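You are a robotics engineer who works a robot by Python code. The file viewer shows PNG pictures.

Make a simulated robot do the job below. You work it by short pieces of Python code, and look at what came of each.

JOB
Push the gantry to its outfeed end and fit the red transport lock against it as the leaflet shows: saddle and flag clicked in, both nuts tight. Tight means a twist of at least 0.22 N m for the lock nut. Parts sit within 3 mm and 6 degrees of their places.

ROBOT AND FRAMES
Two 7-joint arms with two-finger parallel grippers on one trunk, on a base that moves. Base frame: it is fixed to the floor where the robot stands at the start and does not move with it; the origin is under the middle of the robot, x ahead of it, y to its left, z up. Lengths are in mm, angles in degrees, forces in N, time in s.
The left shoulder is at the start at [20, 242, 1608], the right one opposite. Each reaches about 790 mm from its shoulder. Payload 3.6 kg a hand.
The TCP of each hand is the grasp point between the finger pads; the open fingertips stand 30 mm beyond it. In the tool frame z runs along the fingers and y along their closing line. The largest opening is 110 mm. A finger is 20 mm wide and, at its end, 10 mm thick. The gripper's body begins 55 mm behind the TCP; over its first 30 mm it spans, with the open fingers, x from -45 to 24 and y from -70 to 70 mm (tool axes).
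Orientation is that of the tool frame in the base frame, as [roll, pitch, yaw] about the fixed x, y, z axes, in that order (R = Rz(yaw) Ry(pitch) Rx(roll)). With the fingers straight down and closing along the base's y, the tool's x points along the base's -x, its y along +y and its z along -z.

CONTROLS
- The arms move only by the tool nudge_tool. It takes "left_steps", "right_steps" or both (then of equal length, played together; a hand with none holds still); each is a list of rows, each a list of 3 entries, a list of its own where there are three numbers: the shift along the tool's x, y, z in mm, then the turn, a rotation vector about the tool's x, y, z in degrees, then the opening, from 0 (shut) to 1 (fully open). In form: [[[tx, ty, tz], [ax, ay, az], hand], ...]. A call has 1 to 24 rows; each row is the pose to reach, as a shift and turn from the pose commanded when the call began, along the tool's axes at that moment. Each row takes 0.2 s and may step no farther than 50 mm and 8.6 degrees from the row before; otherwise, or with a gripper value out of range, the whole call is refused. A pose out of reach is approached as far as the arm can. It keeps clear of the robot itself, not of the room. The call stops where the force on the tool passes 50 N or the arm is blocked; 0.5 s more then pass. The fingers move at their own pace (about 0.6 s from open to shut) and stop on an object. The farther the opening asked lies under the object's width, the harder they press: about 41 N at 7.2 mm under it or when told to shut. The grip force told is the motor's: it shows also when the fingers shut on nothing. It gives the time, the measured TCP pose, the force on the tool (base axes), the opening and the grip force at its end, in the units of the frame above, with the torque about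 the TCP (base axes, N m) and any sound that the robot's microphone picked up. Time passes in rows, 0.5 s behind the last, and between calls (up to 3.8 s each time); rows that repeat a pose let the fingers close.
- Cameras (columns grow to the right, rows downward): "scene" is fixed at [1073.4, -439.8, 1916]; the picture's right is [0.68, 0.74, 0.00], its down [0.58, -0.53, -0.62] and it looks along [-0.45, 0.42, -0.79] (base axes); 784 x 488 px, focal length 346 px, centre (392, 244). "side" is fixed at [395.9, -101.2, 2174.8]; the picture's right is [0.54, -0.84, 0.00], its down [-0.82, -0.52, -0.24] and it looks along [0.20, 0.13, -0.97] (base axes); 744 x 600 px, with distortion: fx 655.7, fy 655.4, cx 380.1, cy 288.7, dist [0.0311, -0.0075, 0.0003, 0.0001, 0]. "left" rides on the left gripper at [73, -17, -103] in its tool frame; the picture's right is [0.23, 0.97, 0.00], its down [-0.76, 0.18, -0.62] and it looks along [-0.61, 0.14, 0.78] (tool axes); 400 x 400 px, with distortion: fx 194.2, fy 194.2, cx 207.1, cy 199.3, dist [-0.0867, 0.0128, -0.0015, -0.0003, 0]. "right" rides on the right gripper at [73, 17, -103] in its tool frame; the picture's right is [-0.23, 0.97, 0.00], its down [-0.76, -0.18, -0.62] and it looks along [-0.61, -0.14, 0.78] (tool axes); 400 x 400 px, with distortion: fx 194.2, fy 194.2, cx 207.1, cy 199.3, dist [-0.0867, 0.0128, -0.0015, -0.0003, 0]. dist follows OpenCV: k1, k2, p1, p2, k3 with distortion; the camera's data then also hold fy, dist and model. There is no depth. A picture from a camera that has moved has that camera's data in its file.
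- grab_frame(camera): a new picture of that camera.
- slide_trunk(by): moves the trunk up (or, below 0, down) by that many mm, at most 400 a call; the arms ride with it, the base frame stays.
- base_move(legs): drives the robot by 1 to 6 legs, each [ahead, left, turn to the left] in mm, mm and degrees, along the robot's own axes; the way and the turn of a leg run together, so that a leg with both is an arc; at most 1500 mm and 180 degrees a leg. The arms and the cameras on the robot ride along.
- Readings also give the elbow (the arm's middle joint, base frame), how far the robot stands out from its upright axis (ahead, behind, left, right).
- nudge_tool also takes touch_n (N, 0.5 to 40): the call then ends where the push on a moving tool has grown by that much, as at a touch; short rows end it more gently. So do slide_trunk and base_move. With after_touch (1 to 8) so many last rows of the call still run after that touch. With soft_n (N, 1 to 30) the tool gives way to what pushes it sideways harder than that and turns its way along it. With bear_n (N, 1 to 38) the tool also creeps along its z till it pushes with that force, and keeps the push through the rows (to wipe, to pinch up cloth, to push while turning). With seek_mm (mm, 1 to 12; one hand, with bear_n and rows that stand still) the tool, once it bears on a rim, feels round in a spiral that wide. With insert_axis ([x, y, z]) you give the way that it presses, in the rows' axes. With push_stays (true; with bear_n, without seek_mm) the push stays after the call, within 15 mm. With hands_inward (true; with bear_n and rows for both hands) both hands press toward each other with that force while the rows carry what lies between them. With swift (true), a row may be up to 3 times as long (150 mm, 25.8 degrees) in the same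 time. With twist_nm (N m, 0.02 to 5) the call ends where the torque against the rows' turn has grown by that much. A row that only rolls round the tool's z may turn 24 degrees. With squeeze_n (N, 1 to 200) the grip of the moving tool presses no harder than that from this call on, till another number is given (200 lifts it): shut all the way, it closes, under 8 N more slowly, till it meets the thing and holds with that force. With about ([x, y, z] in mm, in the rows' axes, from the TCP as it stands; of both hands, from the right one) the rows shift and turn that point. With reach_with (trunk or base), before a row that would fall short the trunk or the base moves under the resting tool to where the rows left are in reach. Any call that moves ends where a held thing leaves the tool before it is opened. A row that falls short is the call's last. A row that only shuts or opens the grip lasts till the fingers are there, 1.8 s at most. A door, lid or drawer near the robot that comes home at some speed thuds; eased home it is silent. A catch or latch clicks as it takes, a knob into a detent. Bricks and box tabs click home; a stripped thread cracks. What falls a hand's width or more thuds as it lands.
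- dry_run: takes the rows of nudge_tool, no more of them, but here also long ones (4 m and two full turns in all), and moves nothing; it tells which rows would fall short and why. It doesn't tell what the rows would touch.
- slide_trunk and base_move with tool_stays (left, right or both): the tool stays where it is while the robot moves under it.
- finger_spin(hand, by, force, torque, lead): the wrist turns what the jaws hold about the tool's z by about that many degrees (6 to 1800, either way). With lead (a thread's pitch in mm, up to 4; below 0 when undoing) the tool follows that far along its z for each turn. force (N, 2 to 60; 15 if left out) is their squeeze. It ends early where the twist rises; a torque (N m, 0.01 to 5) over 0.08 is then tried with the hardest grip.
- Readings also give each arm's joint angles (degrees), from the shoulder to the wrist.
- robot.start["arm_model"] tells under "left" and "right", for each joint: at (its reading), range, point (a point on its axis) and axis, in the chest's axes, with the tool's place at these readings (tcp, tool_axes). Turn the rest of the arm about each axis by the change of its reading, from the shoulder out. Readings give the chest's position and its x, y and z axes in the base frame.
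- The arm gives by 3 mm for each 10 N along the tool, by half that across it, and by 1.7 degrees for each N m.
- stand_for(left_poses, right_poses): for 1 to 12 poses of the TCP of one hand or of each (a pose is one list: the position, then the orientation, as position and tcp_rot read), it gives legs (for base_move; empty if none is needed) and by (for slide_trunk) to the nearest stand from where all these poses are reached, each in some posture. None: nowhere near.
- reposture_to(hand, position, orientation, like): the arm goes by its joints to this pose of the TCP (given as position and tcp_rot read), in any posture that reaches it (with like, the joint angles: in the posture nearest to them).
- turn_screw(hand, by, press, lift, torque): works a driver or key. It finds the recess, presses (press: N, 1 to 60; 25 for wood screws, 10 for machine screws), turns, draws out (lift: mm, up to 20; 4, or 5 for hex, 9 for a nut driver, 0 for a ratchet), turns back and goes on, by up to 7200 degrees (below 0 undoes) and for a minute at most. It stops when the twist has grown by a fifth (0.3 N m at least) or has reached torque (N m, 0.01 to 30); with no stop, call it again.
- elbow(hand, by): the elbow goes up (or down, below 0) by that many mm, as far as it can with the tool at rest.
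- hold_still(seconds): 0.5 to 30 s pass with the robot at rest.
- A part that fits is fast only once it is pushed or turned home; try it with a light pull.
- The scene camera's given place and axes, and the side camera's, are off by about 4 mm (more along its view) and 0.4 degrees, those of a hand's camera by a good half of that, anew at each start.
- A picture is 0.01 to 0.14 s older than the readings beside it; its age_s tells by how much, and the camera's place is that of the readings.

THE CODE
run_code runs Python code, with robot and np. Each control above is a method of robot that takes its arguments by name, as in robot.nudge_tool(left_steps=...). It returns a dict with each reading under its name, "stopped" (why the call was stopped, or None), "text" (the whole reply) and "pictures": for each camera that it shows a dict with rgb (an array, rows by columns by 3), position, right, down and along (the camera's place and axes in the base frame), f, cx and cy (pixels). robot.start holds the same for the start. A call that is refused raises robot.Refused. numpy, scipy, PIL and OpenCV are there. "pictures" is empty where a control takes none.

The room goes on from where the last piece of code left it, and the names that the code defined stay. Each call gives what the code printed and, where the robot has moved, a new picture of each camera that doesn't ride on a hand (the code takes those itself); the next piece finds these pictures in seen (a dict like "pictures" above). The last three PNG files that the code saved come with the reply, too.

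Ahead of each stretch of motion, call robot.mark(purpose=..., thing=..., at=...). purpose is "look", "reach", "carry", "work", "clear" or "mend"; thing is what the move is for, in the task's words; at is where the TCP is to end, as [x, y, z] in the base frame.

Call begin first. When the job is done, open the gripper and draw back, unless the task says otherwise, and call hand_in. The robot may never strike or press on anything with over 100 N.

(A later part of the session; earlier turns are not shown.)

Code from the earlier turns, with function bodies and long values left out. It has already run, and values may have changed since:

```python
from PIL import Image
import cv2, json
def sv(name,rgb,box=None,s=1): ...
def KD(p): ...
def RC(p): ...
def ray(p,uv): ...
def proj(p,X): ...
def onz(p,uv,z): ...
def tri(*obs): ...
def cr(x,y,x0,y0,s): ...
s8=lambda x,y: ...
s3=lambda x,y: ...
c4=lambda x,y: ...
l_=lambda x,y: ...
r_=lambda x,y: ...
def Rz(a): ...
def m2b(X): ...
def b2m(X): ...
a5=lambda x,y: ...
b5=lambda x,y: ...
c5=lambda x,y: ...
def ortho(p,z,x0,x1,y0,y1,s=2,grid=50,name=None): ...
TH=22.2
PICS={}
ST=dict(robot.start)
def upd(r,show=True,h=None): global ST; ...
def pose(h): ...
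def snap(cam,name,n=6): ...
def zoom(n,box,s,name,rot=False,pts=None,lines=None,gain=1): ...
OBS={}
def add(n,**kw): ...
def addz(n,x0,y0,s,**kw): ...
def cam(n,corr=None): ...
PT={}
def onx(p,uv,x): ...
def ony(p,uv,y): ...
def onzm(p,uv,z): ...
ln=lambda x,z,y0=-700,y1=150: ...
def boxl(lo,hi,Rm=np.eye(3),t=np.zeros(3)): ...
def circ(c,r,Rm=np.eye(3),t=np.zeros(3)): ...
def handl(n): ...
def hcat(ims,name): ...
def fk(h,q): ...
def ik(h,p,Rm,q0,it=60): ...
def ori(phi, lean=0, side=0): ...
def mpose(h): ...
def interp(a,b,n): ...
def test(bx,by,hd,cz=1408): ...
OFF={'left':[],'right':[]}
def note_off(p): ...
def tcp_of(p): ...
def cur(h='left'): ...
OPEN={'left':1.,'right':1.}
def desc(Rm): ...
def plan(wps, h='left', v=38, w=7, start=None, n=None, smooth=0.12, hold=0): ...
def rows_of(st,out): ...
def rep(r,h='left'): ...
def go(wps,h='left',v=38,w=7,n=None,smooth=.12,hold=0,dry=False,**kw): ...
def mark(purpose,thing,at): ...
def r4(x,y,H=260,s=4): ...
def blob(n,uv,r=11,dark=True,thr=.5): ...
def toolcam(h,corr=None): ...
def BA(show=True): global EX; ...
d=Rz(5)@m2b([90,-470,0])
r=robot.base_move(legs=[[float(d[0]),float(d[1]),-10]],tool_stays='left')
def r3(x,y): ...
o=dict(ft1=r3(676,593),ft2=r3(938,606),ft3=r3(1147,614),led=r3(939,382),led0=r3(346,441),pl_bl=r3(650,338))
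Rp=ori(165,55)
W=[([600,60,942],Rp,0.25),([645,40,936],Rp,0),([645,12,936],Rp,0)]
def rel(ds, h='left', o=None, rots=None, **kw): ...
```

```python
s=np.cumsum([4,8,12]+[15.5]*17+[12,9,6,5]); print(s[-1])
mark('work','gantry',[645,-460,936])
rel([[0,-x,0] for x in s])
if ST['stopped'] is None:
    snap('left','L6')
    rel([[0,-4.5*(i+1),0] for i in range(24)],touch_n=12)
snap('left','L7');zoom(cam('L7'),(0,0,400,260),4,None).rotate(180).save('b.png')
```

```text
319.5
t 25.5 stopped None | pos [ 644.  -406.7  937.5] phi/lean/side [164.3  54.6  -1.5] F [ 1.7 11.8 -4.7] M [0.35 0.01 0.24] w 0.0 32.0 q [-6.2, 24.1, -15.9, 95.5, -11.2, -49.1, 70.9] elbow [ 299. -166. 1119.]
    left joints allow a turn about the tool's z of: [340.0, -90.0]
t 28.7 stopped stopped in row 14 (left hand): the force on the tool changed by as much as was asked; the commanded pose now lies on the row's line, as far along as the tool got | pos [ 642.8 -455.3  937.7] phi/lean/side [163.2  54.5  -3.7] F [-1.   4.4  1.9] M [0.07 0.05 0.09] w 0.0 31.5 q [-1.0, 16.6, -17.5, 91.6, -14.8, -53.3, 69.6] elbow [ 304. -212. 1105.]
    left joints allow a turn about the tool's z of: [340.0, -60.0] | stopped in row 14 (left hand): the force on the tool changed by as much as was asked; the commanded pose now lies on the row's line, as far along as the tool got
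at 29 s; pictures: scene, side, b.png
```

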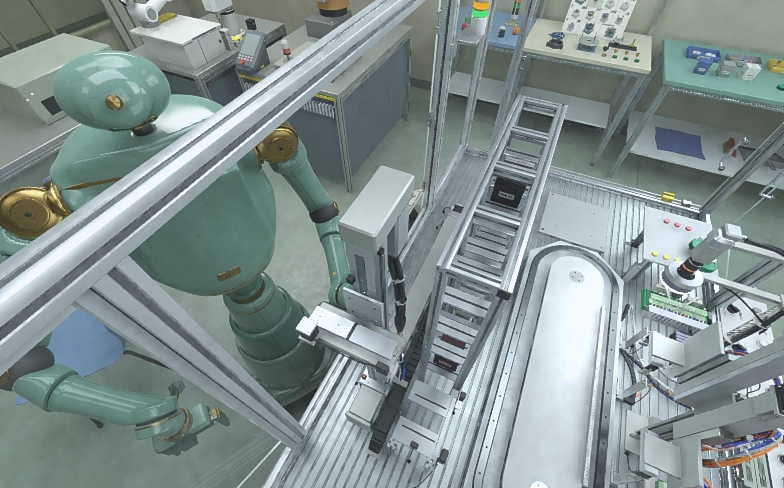

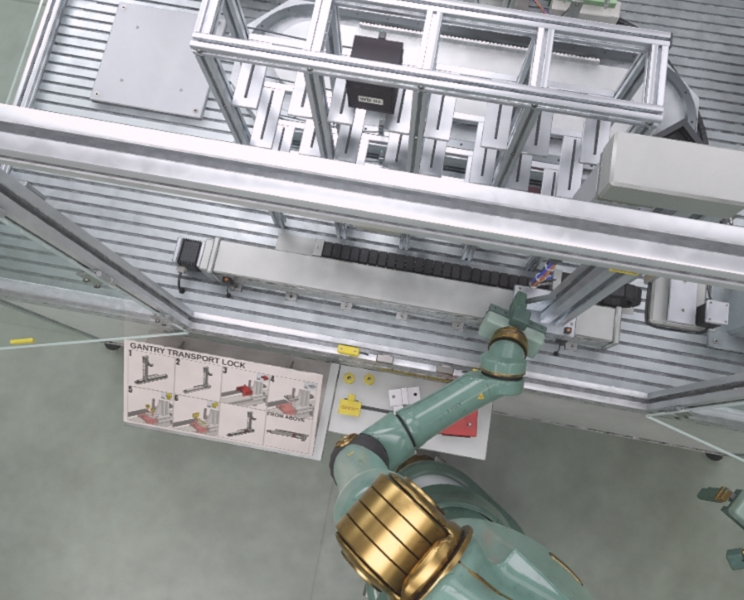

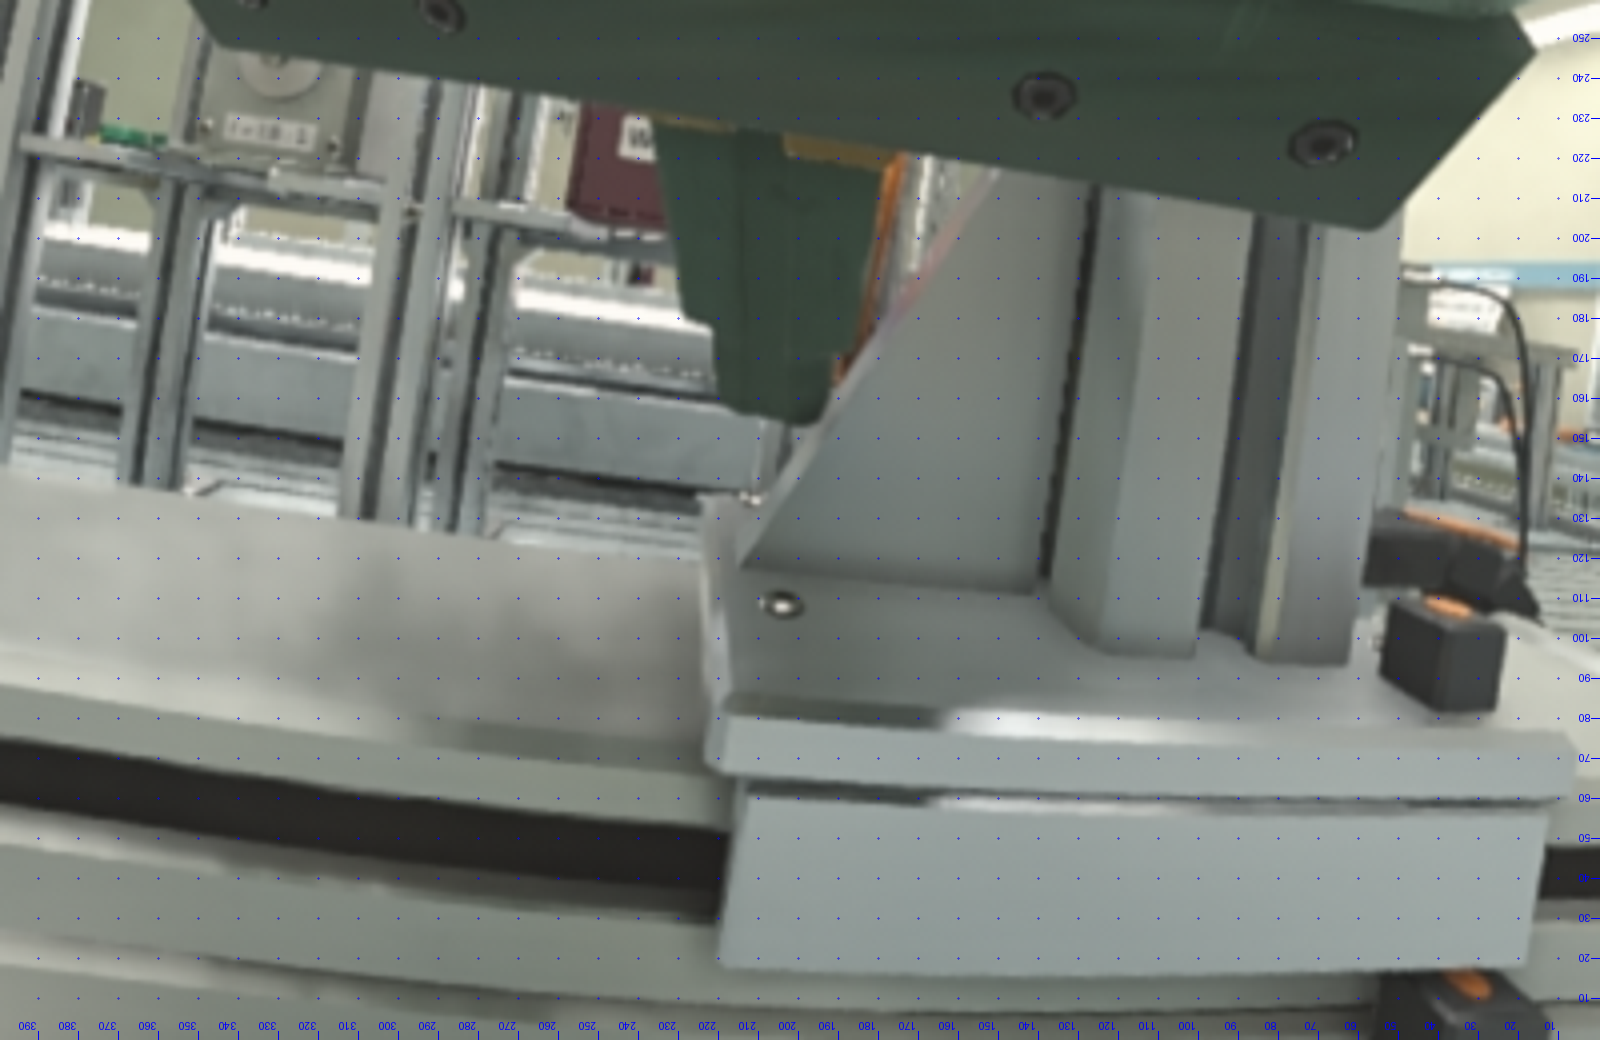

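```python
snap('side','S2');snap('scene','C2')
zoom(cam('S2'),(490,245,630,355),11,'a.png');zoom(cam('C2'),(335,200,455,430),6,'b.png');zoom(cam('L4'),(150,130,230,230),12,'c.png',gain=1.5);
print(onzm(cam('S2'),(567.7,330),904))
```

```text
[ 617.41 -562.29  904.  ]
at 29 s; pictures: a.png, b.png, c.png
```

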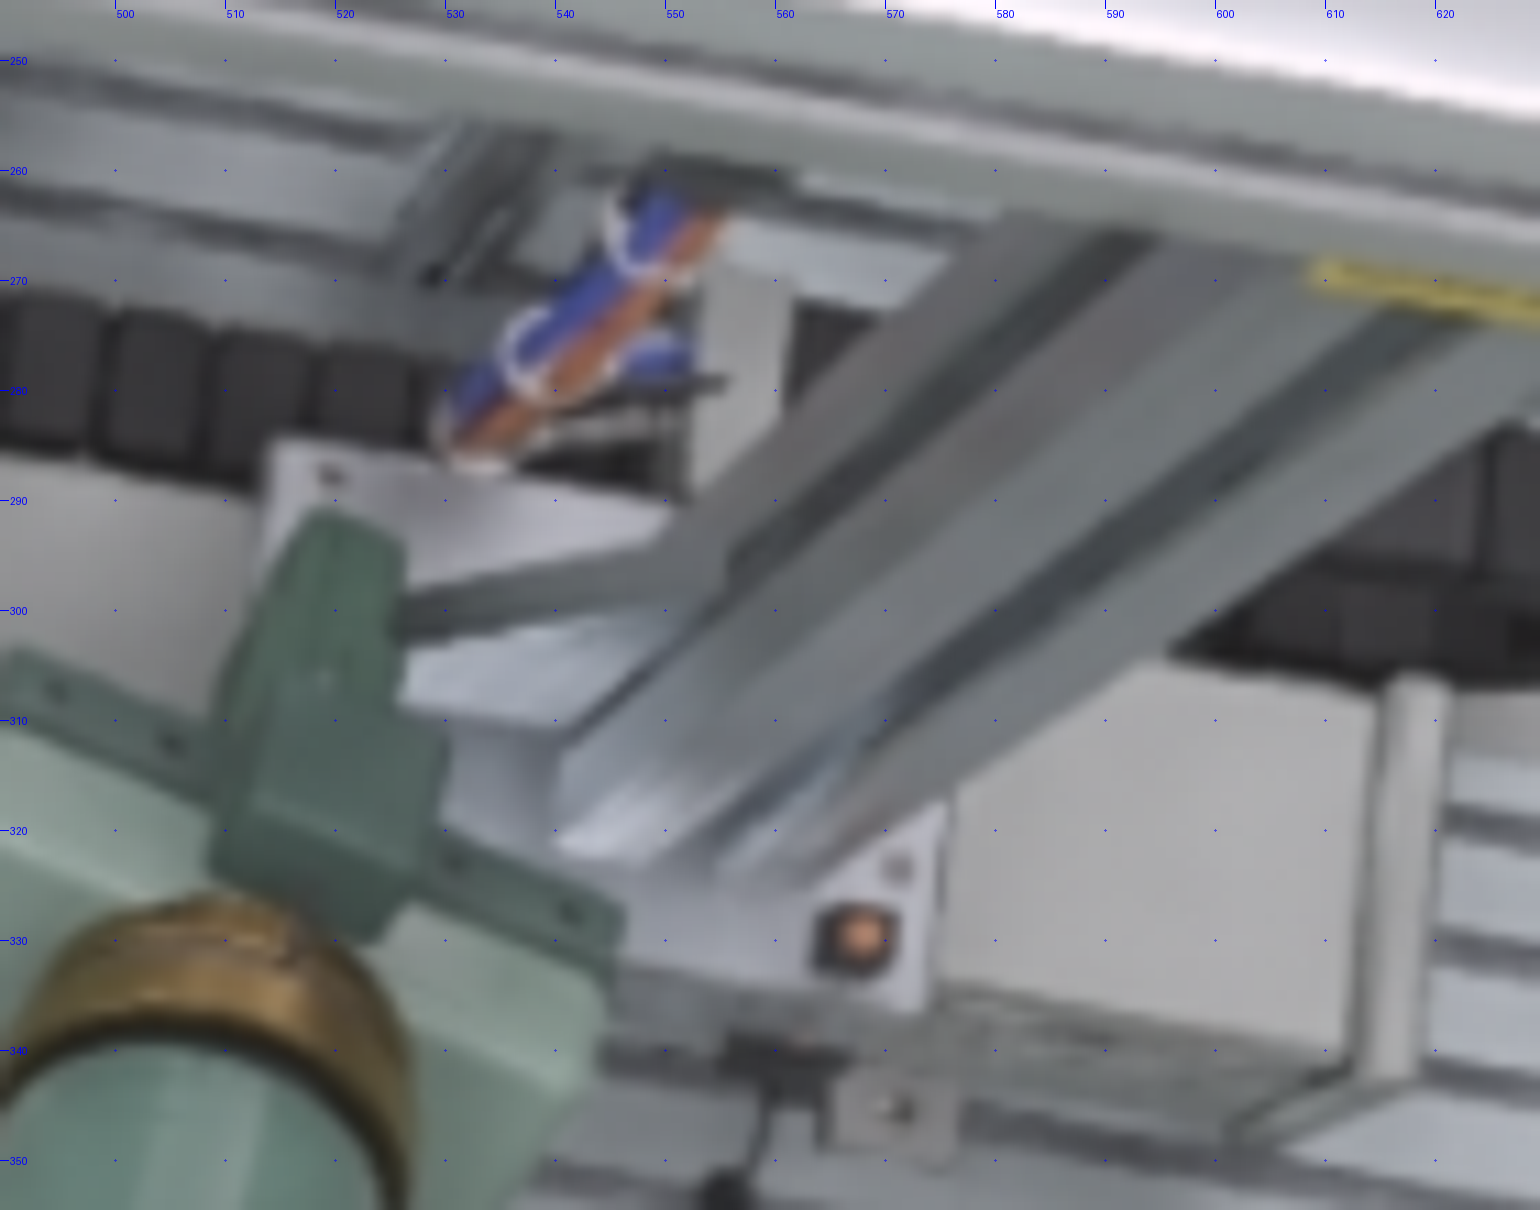

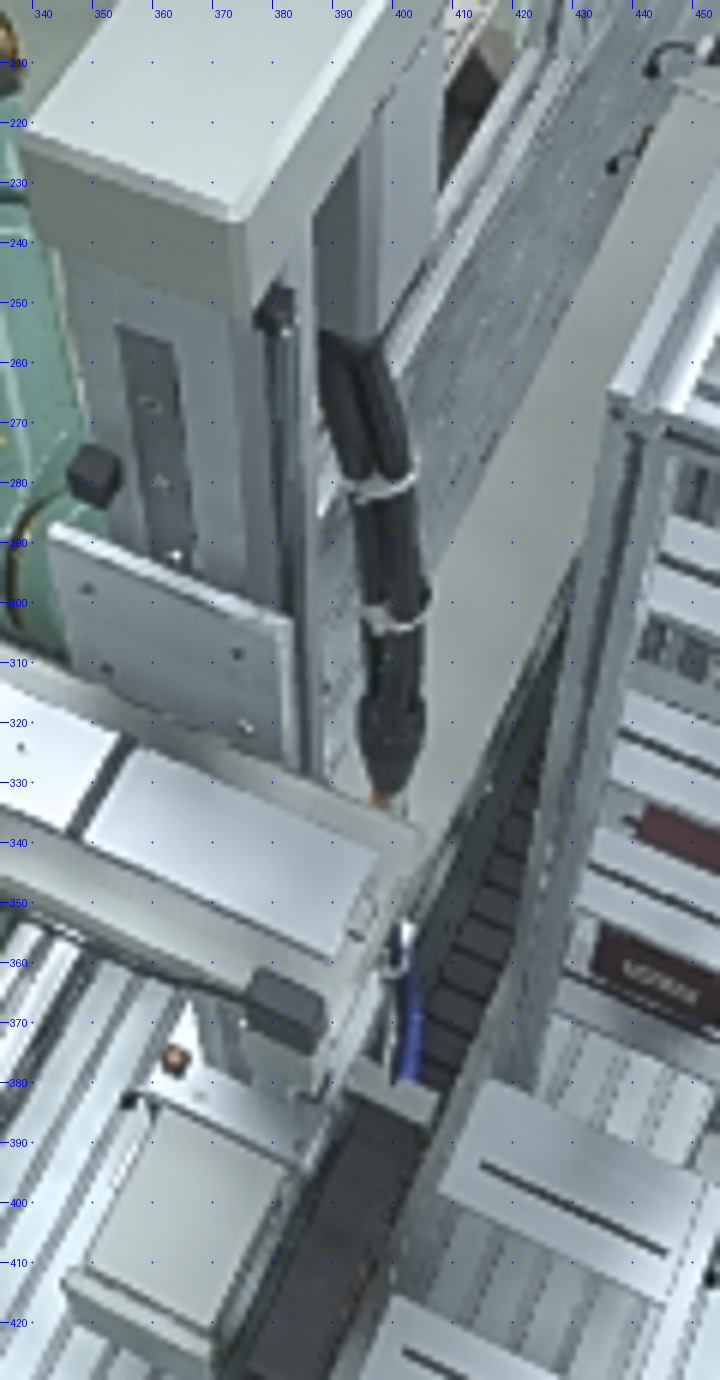

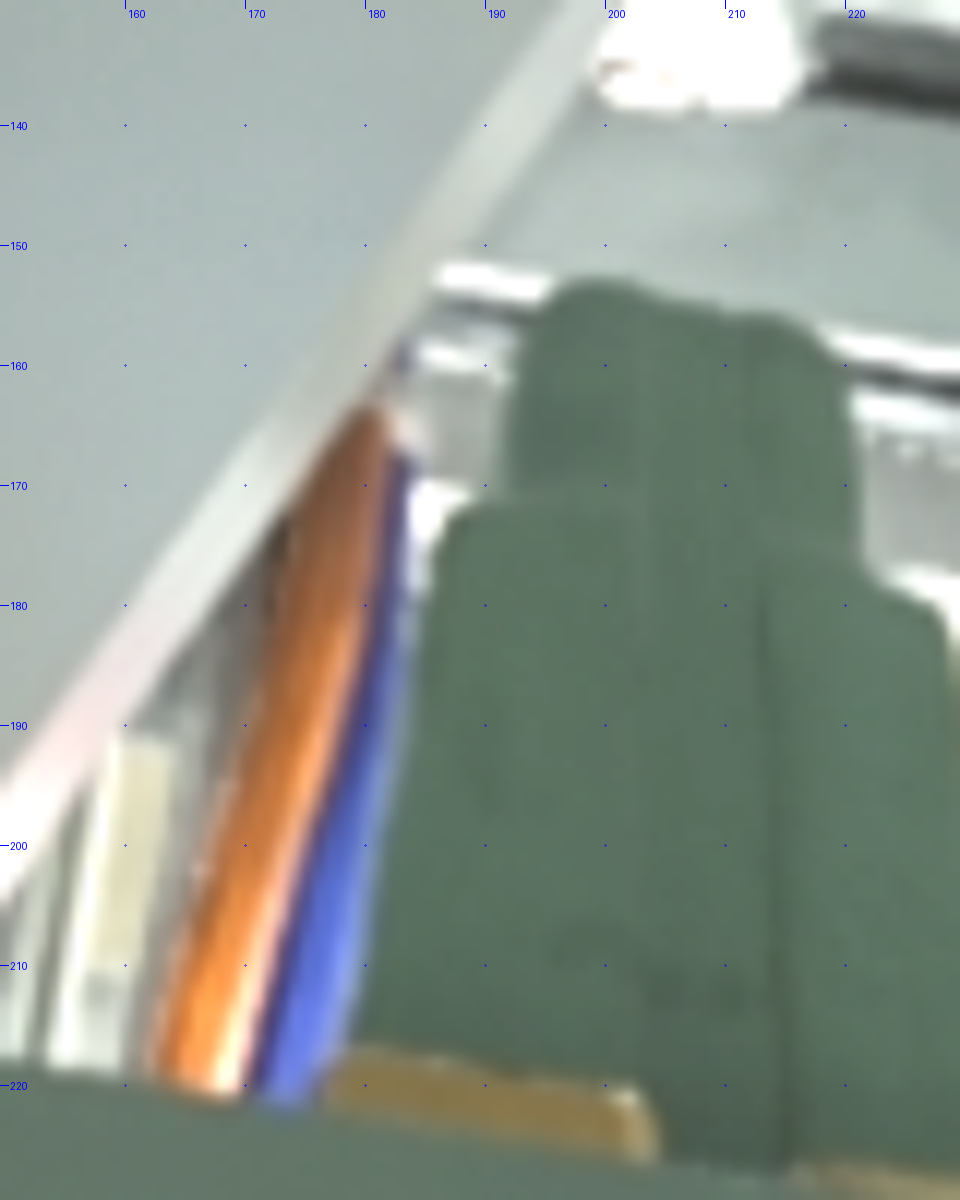

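```python
addz('S2',490,245,11,Eled=(862,934),Eph2=(331,474),Epl_bl=(270,437),Eph3=(898,866),ft6=(893,1108))
addz('C2',335,200,6,Eled=(174,1055))
X,e=tri((cam('S2'),OBS['Eled']['S2']),(cam('C2'),OBS['Eled']['C2'])); print(b2m(X),e, onzm(cam('S2'),OBS['Eph2']['S2'],891),onzm(cam('S2'),OBS['Epl_bl']['S2'],888))
TR=b2m(X)[1]-PT['led'][1]; print(TR)
c2=dict(cam('L2')); c2['position']=c2['position']+m2b([0,TR,0])
for a,b in [((535,385),(890,1157)),((470,462),(975,722))]:
    X,e=tri((cam('S2'),cr(*a,490,245,11)),(c2,cr(*b,70,90,10))); print('tie',b2m(X),e)
print(onx(cam('S2'),cr(640,270,490,245,11),690))
print([ony(cam('C2'),u,-480) for u in [(400,303),(398,280),(392,257)]])
# leaflet plan view
A=PT['leaf_tl'];B=PT['leaf_tr'];Cc=PT['leaf_bl']
u=np.linspace(.74,1,1500);v=np.linspace(.6,.95,900);U,V=np.meshgrid(u,v)
Wp=A+U[...,None]*(B-A)+V[...,None]*(Cc-A); uv=proj(cam('L1'),m2b(Wp)).astype(np.float32)
Image.fromarray(cv2.remap(PICS['L1']['rgb'],uv[...,0],uv[...,1],cv2.INTER_CUBIC)).save('a.png')
```

```text
[ 618.13 -562.32  905.38] [[0.0, 0.1], [0.0, -0.0]] [ 689.38 -461.85  891.  ] [ 695.21 -450.53  888.  ]
-454.6750027523727
tie [ 683.58 -476.05  988.08] [[-0.6, -0.3], [-0.8, -0.1]]
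tie [ 689.21 -478.82  917.55] [[-1.3, -0.6], [-1.7, -0.2]]
[ 690.   -481.55 1038.85]
[array([ 688.04, -480.  , 1250.62]), array([ 682.06, -480.  , 1338.8 ]), array([ 669.17, -480.  , 1407.57])]
at 29 s; pictures: a.png
```

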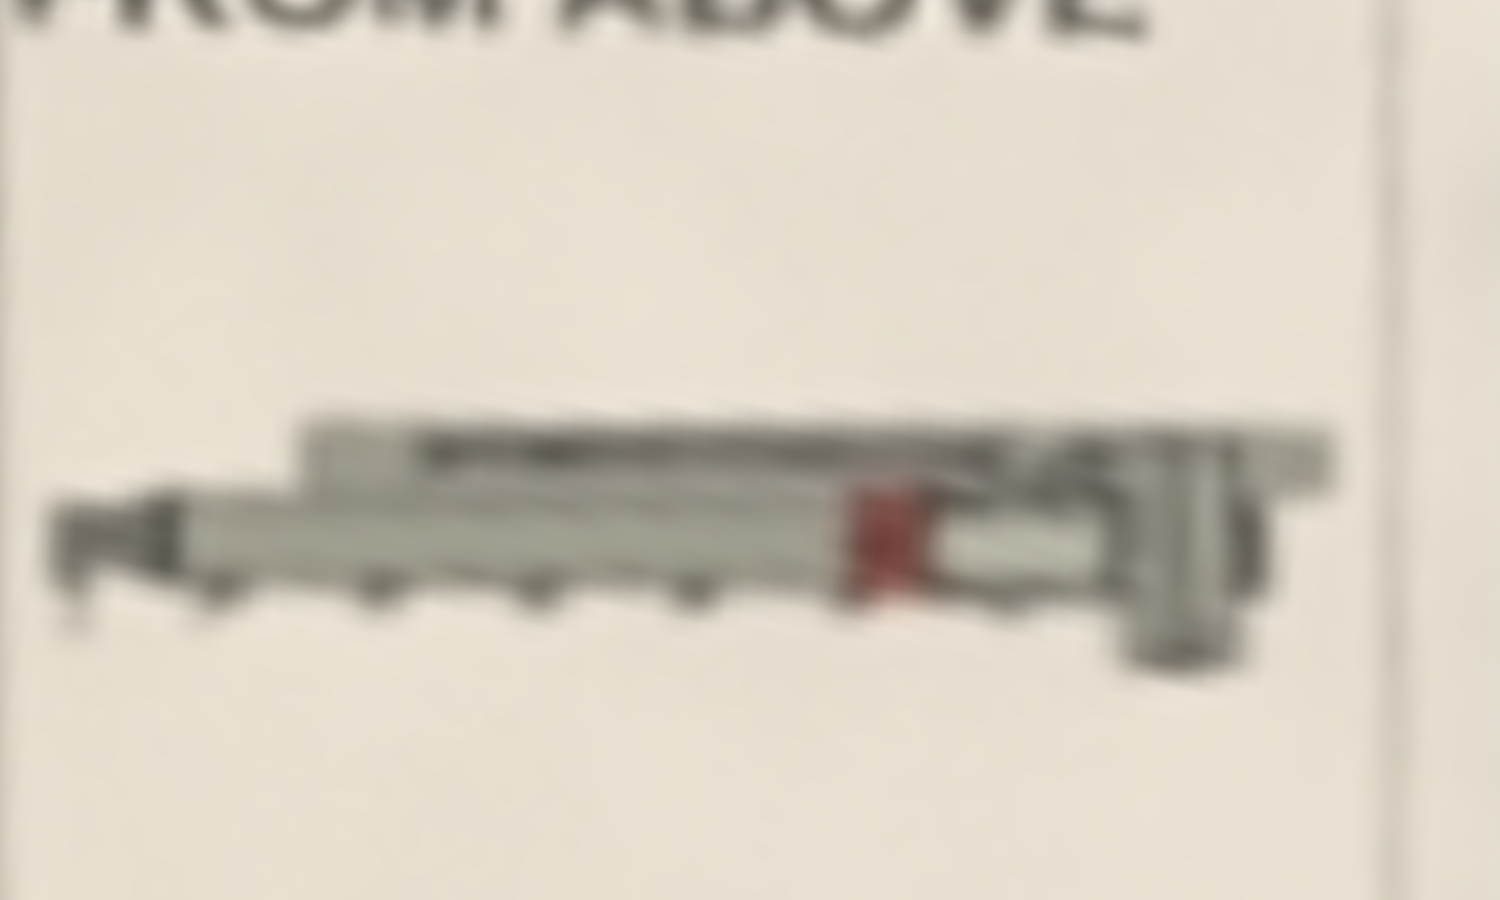

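```python
def boxpts(lo,hi,st=6):
    g=[np.linspace(lo[i],hi[i],max(2,int(np.ceil((hi[i]-lo[i])/st))+1)) for i in range(3)]
    G=np.stack(np.meshgrid(*g,indexing='ij'),-1); m=np.zeros(G.shape[:3],bool); m[[0,-1]]=1;m[:,[0,-1]]=1;m[:,:,[0,-1]]=1
    return G[m]
_tc=toolcam('left')
def handpts(w):
    H={}
    H['fing']=np.vstack([boxpts([-10,w/2,10],[10,w/2+11,30],4),boxpts([-10,w/2,-55],[10,w/2+15,10])]); H['fing']=np.vstack([H['fing'],H['fing']*[1,-1,1]])
    H['body']=boxpts([-24,-55,-100],[24,55,-55]); H['motor']=boxpts([-45,-18,-95],[-24,18,-58])
    H['flange']=np.array([[34*np.cos(a),34*np.sin(a),z] for a in np.linspace(0,6.28,32) for z in np.linspace(-100,-165,8)])
    sp=np.random.RandomState(0).randn(800,3); H['wrist']=sp/np.linalg.norm(sp,axis=1)[:,None]*45+[0,0,-190]
    H['cam']=boxpts([-12,-12,-24],[12,12,0],4)@RC(_tc).T+_tc['position']
    H['rod']=np.linspace([33,-8,-108],[72,-17,-112],8)
    return H
BOX={'wall':([497,-900,0],[530,300,846]),'sw1':([499,-167,800],[520,-120,859]),'sw2':([499,-440,800],[520,-393,859]),'cab2':([505,-393,800],[515,-374,855]),'cab1':([505,-186,800],[515,-167,855]),'latch1':([497,-240,800],[515,-204,855]),'latch2':([497,-362,800],[515,-326,855]),
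'tray':([350,-468,690],[497,-122,701]),'shelf':([285,-122,690],[497,340,706]),'rail':([617,-660,800],[689,160,878]),'carr':([611,-580,855],[696,-450.5,890]),'col':([627,-560,880],[679,-508,1560]),'rack':([755,-500,800],[900,80,1470]),'motorZ':([622,-560,1380],[680,-422,1560])}
def sdf(X):
    o={}
    for k,(lo,hi) in BOX.items():
        q=np.maximum(np.array(lo)-X,X-np.array(hi)); o[k]=(np.linalg.norm(np.maximum(q,0),axis=1)+np.minimum(q.max(1),0)).min()
    o['cable']=(np.linalg.norm(np.c_[X[:,:2]-[688,-479],np.maximum(915-X[:,2],0)],axis=1)-11).min()
    q=np.c_[np.abs(X[:,0]-654)-5,((X[:,1]+454)*110+(X[:,2]-890)*54)/122.5]; o['gusset']=(np.linalg.norm(np.maximum(q,0),axis=1)+np.minimum(q.max(1),0)).min()
    q=np.c_[-99-X[:,1],X[:,0]-459,(-(X[:,0]-457)*.574+(X[:,2]-822)*.819),690-X[:,2]]; o['leaflet']=(np.linalg.norm(np.maximum(q,0),axis=1)+np.minimum(q.max(1),0)).min()
    return o
def clear(p,Rm,w,n=3,skip=()):
    L=[(round(float(d),1),k,o) for k,X in handpts(w).items() for o,d in sdf(X@Rm.T+p).items() if (k,o) not in skip]
    return sorted(L)[:n]
sk=[('fing','rail'),('fing','tray')]
for lean,sh,ov in [(-6,0,18),(-8,5,18),(-10,10,18),(-10,10,22),(-12,18,20),(-13,22,20)]:
    Ra=ori(5.4,lean); Rb=ori(90,lean)
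    pa=np.array([431.5,-391,739-ov])+Rz(5.4)@[sh,0,0]-30*Ra[:,2]; pb=np.array([653,-405+sh,890-ov])-30*Rb[:,2]
    print(lean,sh,ov,clear(pa,Ra,100,skip=sk),clear(pb,Rb,100,skip=sk))
print('clamp')
for lean,sh,zt in [(0,0,724),(-3,5,724),(-5,8,724),(-7,10,724)]:
    Ra=ori(17,lean); Rb=ori(90,lean)
    pa=np.array([451.3,-273.4,zt])+Rz(17)@[sh,0,0]-30*Ra[:,2]; pb=np.array([653,-420.5+sh,zt+180])-30*Rb[:,2]
    print(lean,sh,zt,clear(pa,Ra,25,skip=sk),clear(pb,Rb,25,skip=sk))
```

```text
-6 0 18 [(2.1, 'cam', 'latch2'), (4.1, 'cam', 'cab2'), (10.4, 'cam', 'wall')] [(6.1, 'wrist', 'cable'), (12.5, 'motor', 'cable'), (19.3, 'flange', 'cable')]
-8 5 18 [(3.9, 'cam', 'latch2'), (5.5, 'cam', 'cab2'), (12.7, 'cam', 'wall')] [(4.0, 'wrist', 'cable'), (13.1, 'motor', 'cable'), (18.1, 'flange', 'cable')]
-10 10 18 [(5.8, 'cam', 'latch2'), (7.3, 'cam', 'cab2'), (14.2, 'cam', 'sw2')] [(1.8, 'wrist', 'cable'), (13.7, 'motor', 'cable'), (16.9, 'flange', 'cable')]
-10 10 22 [(2.2, 'cam', 'latch2'), (4.1, 'cam', 'cab2'), (10.7, 'cam', 'wall')] [(1.8, 'wrist', 'cable'), (13.7, 'motor', 'cable'), (16.9, 'flange', 'cable')]
-12 18 20 [(5.3, 'cam', 'latch2'), (6.5, 'cam', 'cab2'), (14.2, 'cam', 'sw2')] [(2.1, 'wrist', 'cable'), (16.8, 'motor', 'cable'), (18.0, 'flange', 'cable')]
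-13 22 20 [(6.1, 'cam', 'latch2'), (7.2, 'cam', 'cab2'), (14.7, 'cam', 'sw2')] [(2.3, 'wrist', 'cable'), (18.4, 'motor', 'cable'), (18.6, 'flange', 'cable')]
clamp
0 0 724 [(0.6, 'cam', 'latch1'), (5.6, 'cam', 'wall'), (6.7, 'body', 'wall')] [(10.7, 'motor', 'cable'), (12.4, 'wrist', 'cable'), (23.2, 'flange', 'cable')]
-3 5 724 [(1.7, 'cam', 'latch1'), (6.2, 'body', 'wall'), (9.5, 'body', 'latch2')] [(6.8, 'wrist', 'cable'), (9.8, 'motor', 'cable'), (19.0, 'flange', 'cable')]
-5 8 724 [(3.0, 'cam', 'latch1'), (6.2, 'body', 'wall'), (9.5, 'body', 'latch2')] [(3.0, 'wrist', 'cable'), (9.1, 'motor', 'cable'), (16.1, 'flange', 'cable')]
-7 10 724 [(5.3, 'cam', 'latch1'), (7.2, 'body', 'wall'), (9.9, 'body', 'latch2')] [(-1.2, 'wrist', 'cable'), (8.1, 'motor', 'cable'), (12.1, 'flange', 'cable')]
at 29 s; pictures: none, as the robot has not moved
```

```python
def chest():
    return b2m(ST['chest position']),Rz(-TH)@np.array(ST['chest axes']).T
def check(wps,skip=(),verbose=True,**kw):
    st,out=plan(wps,**kw); c,Rc=chest(); q=ST['left_joint angles']
    for p,Rm,o in out:
        q,e=ik('left',Rc.T@(p-c),Rc.T@Rm,q)
        if verbose: print(p.round(),desc(Rm).round(),round(o,2),q.round(),round(e),(Rc@fk('left',q)[2][3]+c).round(),clear(p,Rm,110*o,1,skip))
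    print(robot.dry_run(left_steps=rows_of(st,out))['text'])
W=[([615,-405,955],ori(155,48),0),([520,-375,945],ori(85,15),.6),([457,-389,905],ori(5.4,-7),1)]
check(W,w=8)
```

```text
[ 636. -444.  942.] [161.  53.  -3.] 0.0 [ -3.  20. -18.  95.  -9. -53.  67.] 0 [ 304. -189. 1110.] [(7.2, 'fing', 'gusset')]
[ 624. -423.  948.] [157.  50.  -2.] 0.0 [ -6.  27. -18. 101.   1. -53.  62.] 0 [ 310. -150. 1125.] [(29.0, 'fing', 'gusset')]
[ 611. -407.  953.] [150.  47.  -2.] 0.03 [ -8.  36. -20. 105.  11. -52.  57.] 0 [ 324. -115. 1147.] [(43.0, 'fing', 'carr')]
[ 601. -401.  954.] [142.  43.  -4.] 0.09 [ -8.  42. -23. 107.  18. -51.  53.] 0 [ 342.  -94. 1167.] [(46.3, 'fing', 'carr')]
[ 591. -398.  953.] [134.  40.  -5.] 0.15 [ -7.  47. -27. 108.  25. -50.  48.] 0 [ 360.  -81. 1185.] [(46.6, 'fing', 'rail')]
[ 582. -395.  952.] [127.  37.  -6.] 0.21 [ -4.  52. -31. 109.  31. -49.  42.] 0 [ 377.  -73. 1202.] [(46.5, 'fing', 'rail')]
[ 572. -392.  951.] [120.  33.  -6.] 0.27 [ -1.  56. -36. 109.  38. -48.  35.] 0 [ 393.  -68. 1218.] [(47.4, 'fing', 'rail')]
[ 563. -388.  949.] [113.  30.  -6.] 0.33 [  3.  59. -41. 109.  45. -49.  27.] 0 [ 406.  -66. 1231.] [(49.0, 'fing', 'rail')]
[ 553. -385.  948.] [107.  26.  -5.] 0.39 [  6.  61. -45. 109.  52. -50.  19.] 0 [ 417.  -67. 1241.] [(51.2, 'fing', 'rail')]
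[ 544. -382.  947.] [101.  23.  -4.] 0.45 [ 10.  62. -48. 109.  59. -53.  11.] 0 [ 425.  -69. 1247.] [(54.0, 'fing', 'rail')]
[ 534. -379.  946.] [94. 20. -3.] 0.51 [ 13.  63. -51. 109.  65. -56.   4.] 0 [ 431.  -72. 1251.] [(55.0, 'fing', 'sw2')]
[ 525. -377.  945.] [88. 17. -2.] 0.57 [ 15.  62. -53. 109.  70. -61.  -2.] 0 [ 436.  -76. 1251.] [(56.7, 'fing', 'sw2')]
[ 518. -376.  943.] [81. 14. -1.] 0.62 [ 17.  62. -55. 109.  72. -64.  -7.] 0 [ 439.  -80. 1249.] [(57.2, 'fing', 'latch2')]
[ 511. -377.  939.] [73. 12. -2.] 0.66 [ 18.  61. -57. 109.  72. -67. -12.] 0 [ 441.  -85. 1246.] [(55.0, 'fing', 'latch2')]
[ 505. -378.  936.] [66. 10. -3.] 0.69 [ 19.  60. -58. 109.  71. -70. -17.] 0 [ 442.  -89. 1242.] [(52.7, 'fing', 'sw2')]
[ 499. -380.  932.] [59.  8. -4.] 0.73 [ 20.  59. -60. 109.  70. -72. -21.] 0 [ 442.  -94. 1238.] [(47.5, 'fing', 'sw2')]
[ 493. -381.  928.] [51.  6. -4.] 0.77 [ 20.  58. -61. 110.  68. -74. -26.] 0 [ 443.  -99. 1234.] [(42.7, 'fing', 'sw2')]
[ 488. -382.  924.] [44.  4. -4.] 0.81 [ 21.  57. -63. 110.  66. -77. -30.] 0 [ 443. -103. 1230.] [(38.4, 'fing', 'sw2')]
[ 482. -384.  921.] [36.  1. -4.] 0.84 [ 21.  56. -65. 110.  64. -79. -34.] 0 [ 443. -108. 1226.] [(34.6, 'fing', 'sw2')]
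[ 476. -385.  917.] [29. -1. -3.] 0.88 [ 22.  55. -66. 111.  62. -81. -38.] 0 [ 443. -112. 1222.] [(30.8, 'fing', 'sw2')]
[ 470. -386.  913.] [22. -3. -3.] 0.92 [ 22.  54. -68. 111.  60. -82. -42.] 0 [ 443. -117. 1218.] [(27.0, 'fing', 'sw2')]
[ 464. -387.  909.] [14. -5. -2.] 0.96 [ 23.  53. -70. 111.  58. -84. -47.] 0 [ 442. -121. 1214.] [(24.6, 'fing', 'sw2')]
[ 459. -388.  906.] [ 8. -6. -1.] 0.99 [ 23.  52. -72. 112.  56. -85. -50.] 0 [ 442. -125. 1211.] [(26.8, 'fing', 'sw2')]
[ 457. -389.  905.] [ 5. -7.  0.] 1.0 [ 23.  51. -73. 112.  55. -86. -52.] 0 [ 442. -126. 1210.] [(29.2, 'fing', 'sw2')]
every row is in reach
at 29 s; pictures: scene, side
```

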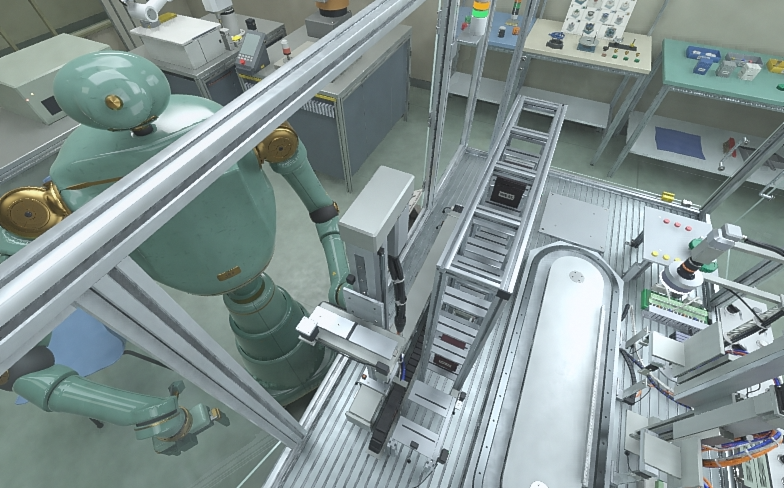

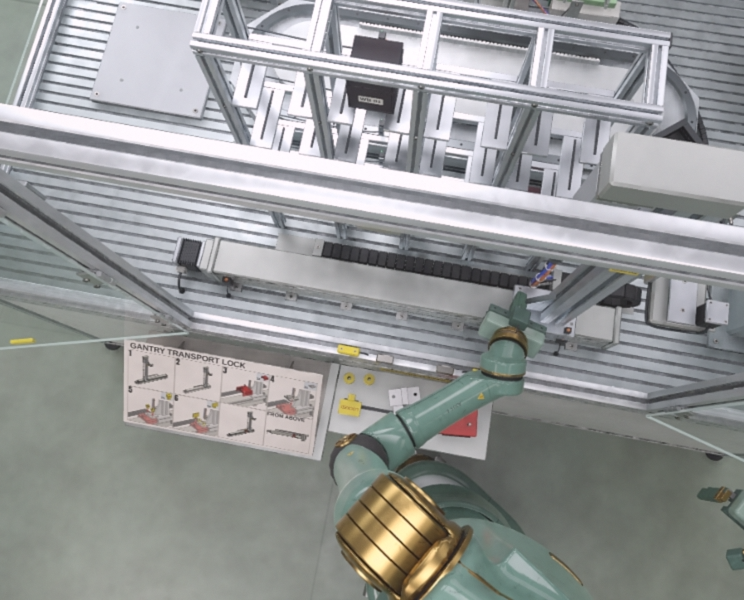

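```python
mark('clear','gantry',W[1][0])
go(W[:2],w=7.5)
snap('left','L8');snap('side','S3');zoom(cam('L8'),(0,0,400,260),4,'a.png')
mark('reach','saddle',W[2][0])
go(W[2:],w=7.5)
snap('left','L9');zoom(cam('L9'),(0,0,400,260),4,'b.png');
```

```text
t 32.3 stopped None | pos [ 521.3 -378.   946.2] phi/lean/side [84.7 15.6 -0. ] F [0.  0.  0.2] M [-0.03  0.    0.01] w 65.9 0.0 q [16.7, 62.5, -54.3, 108.4, 73.7, -62.9, -5.8] elbow [ 438.  -81. 1254.]
    left joints allow a turn about the tool's z of: [170.0, -180.0]
t 35.4 stopped None | pos [ 455.7 -387.3  902.9] phi/lean/side [ 5.4 -6.9  0. ] F [-0.1  0.5  0.1] M [-0.02  0.02 -0.01] w 108.1 0.1 q [22.8, 51.9, -73.0, 111.9, 54.5, -85.3, -52.0] elbow [ 446. -126. 1212.]
    left joints allow a turn about the tool's z of: [130.0, -280.0]
at 35 s; pictures: scene, side, a.png, b.png
```

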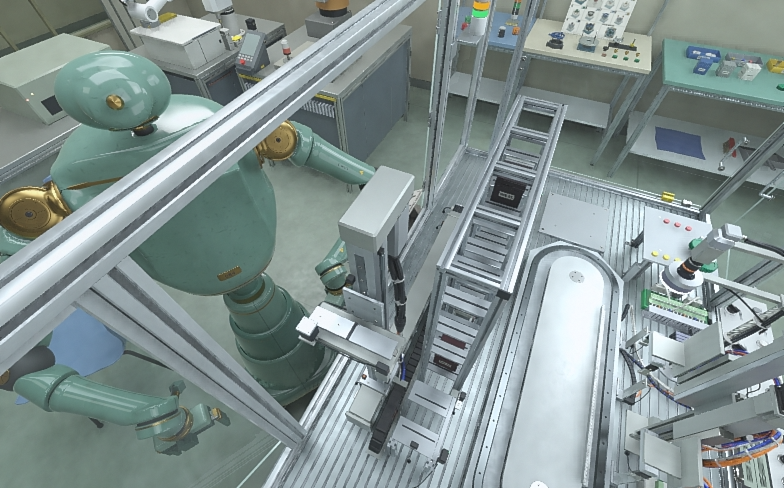

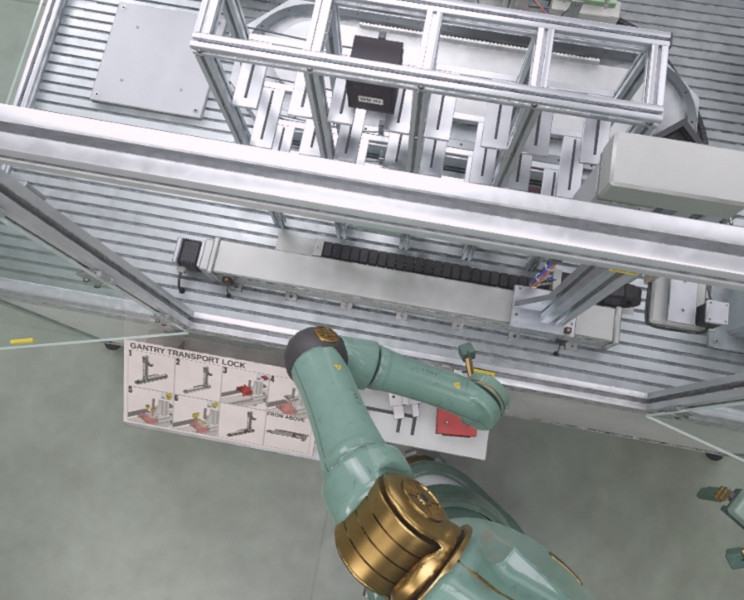

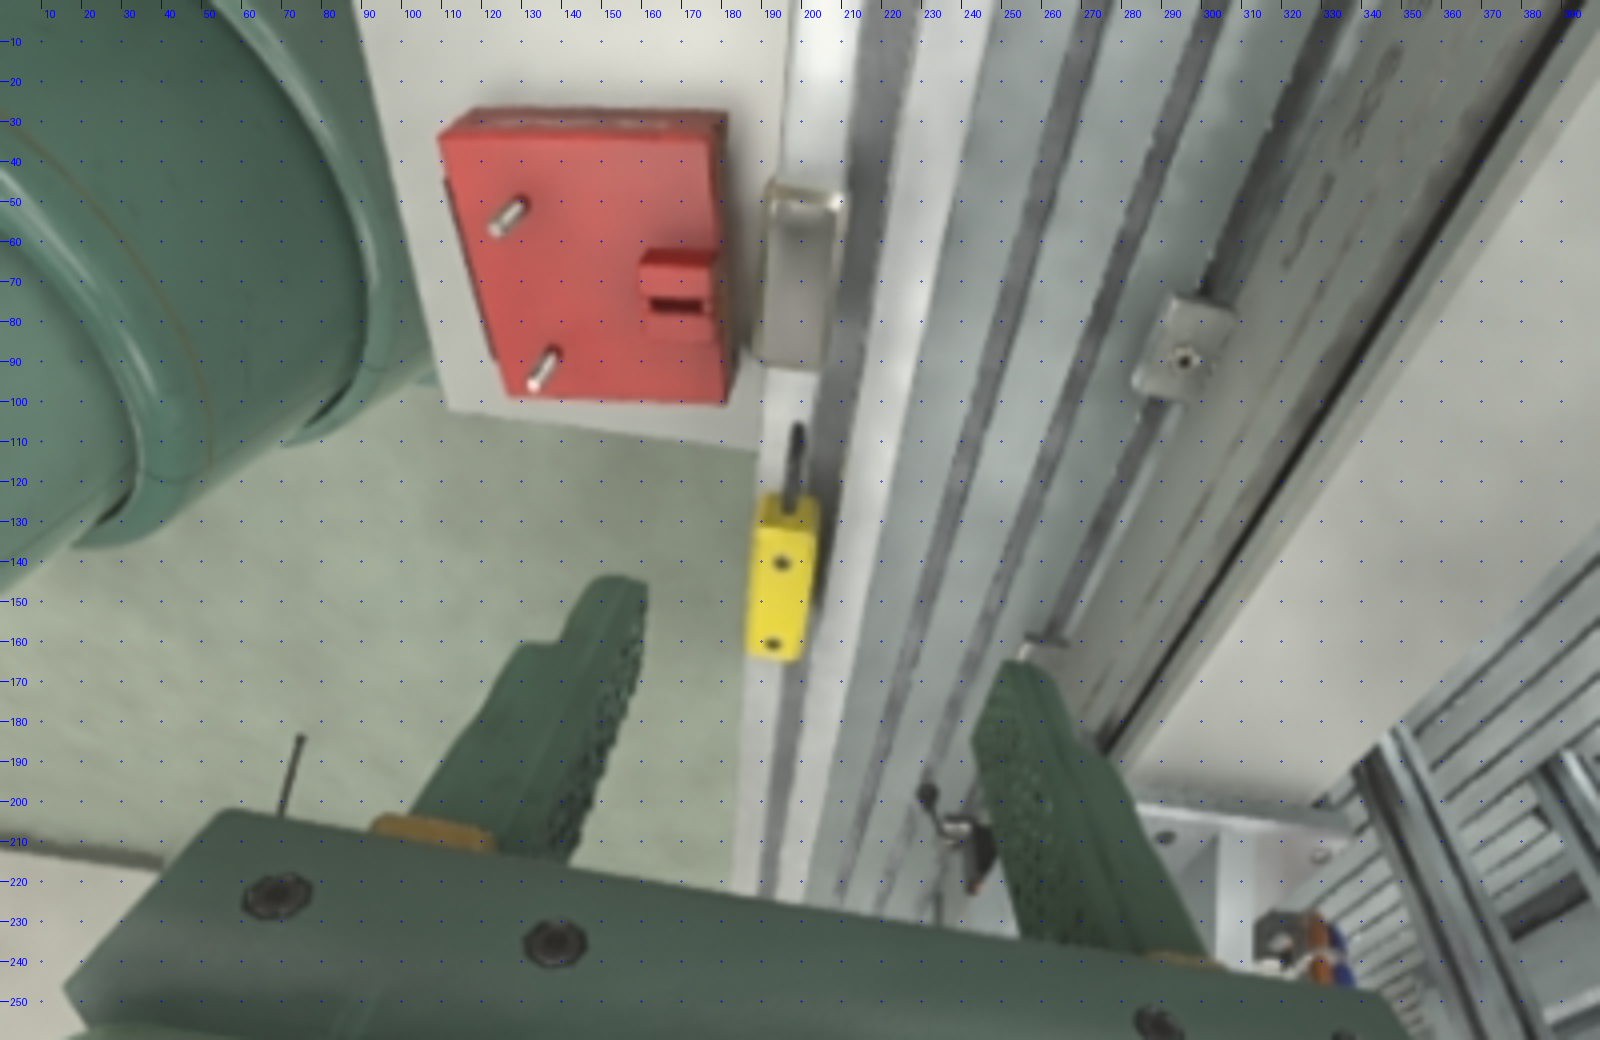

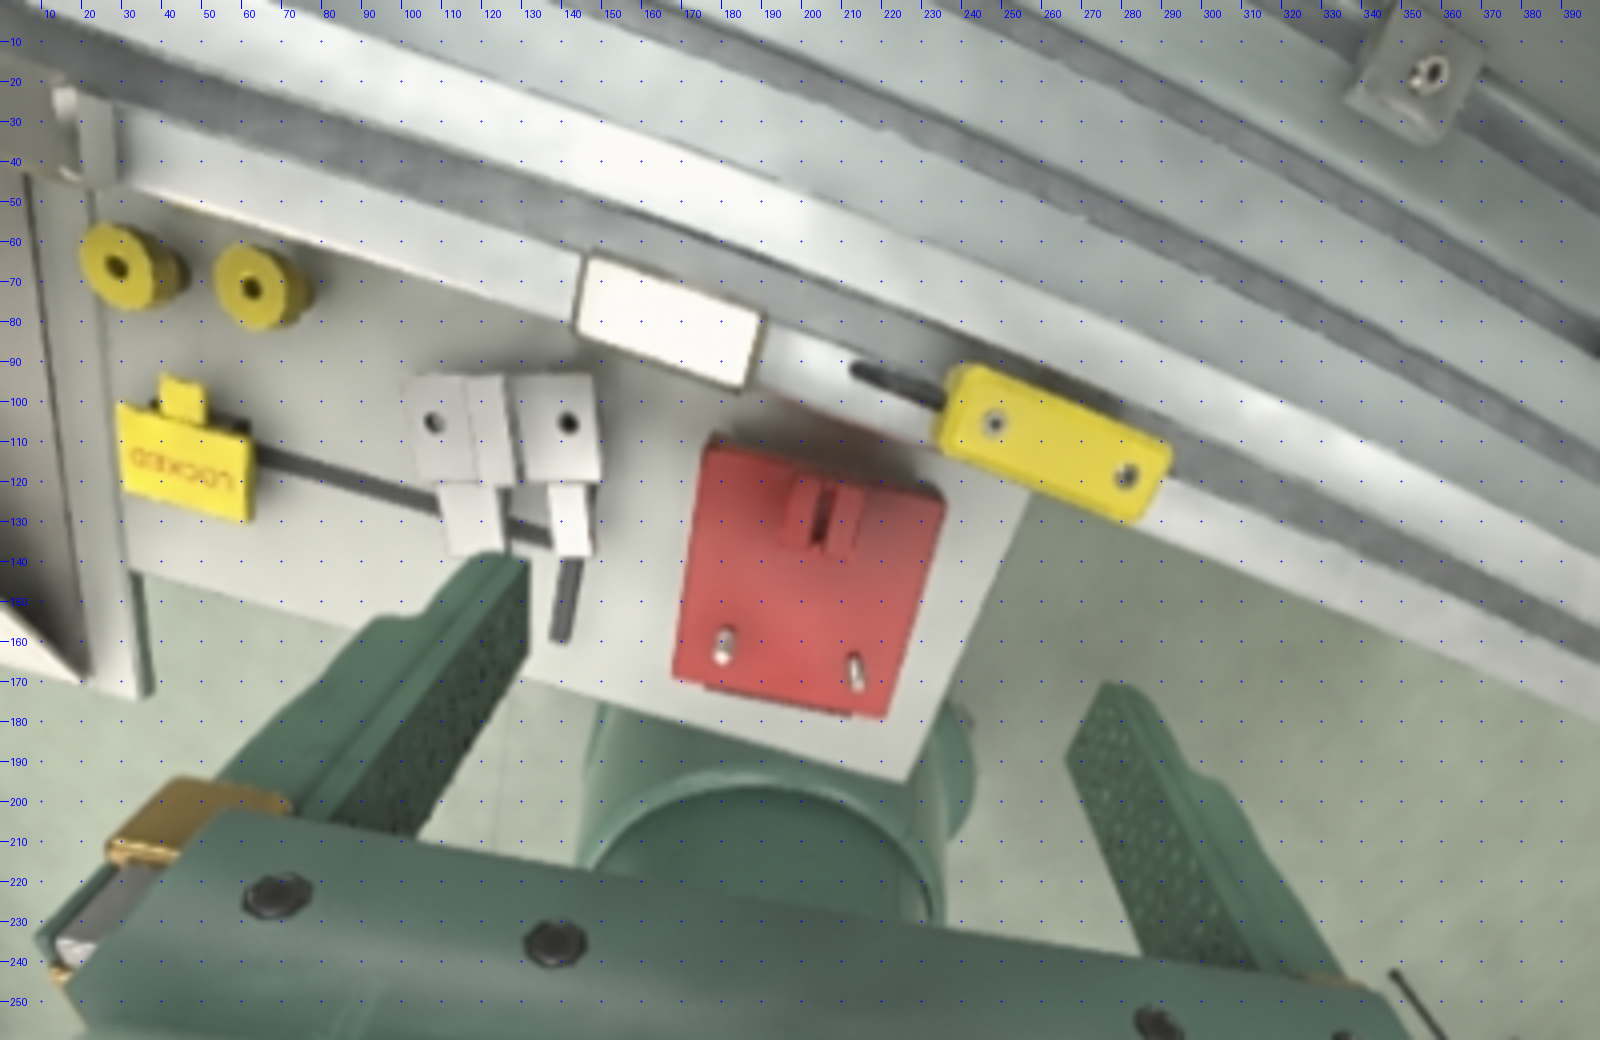

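```python
print(np.array(OFF['left']).round(1),np.std(OFF['left'],0))
snap('side','S4');snap('scene','C4')
zoom(cam('L8'),(100,15,220,175),8,'a.png');zoom(cam('L9'),(130,50,300,200),9,'b.png');zoom(cam('L9'),(5,15,160,145),10,'c.png');
```

```text
[[  74.9  -17.3 -101.5]
 [  73.6  -17.5 -103.2]
 [  72.9  -17.2 -102.1]
 [  74.   -16.5 -102.5]
 [  73.3  -17.3 -103. ]
 [  74.4  -18.1 -104.1]
 [  73.1  -16.9 -104.5]
 [  74.7  -17.2 -102.6]
 [  72.6  -18.8 -102.9]
 [  72.1  -16.9 -101.5]] [0.89 0.62 0.93]
at 35 s; pictures: a.png, b.png, c.png
```

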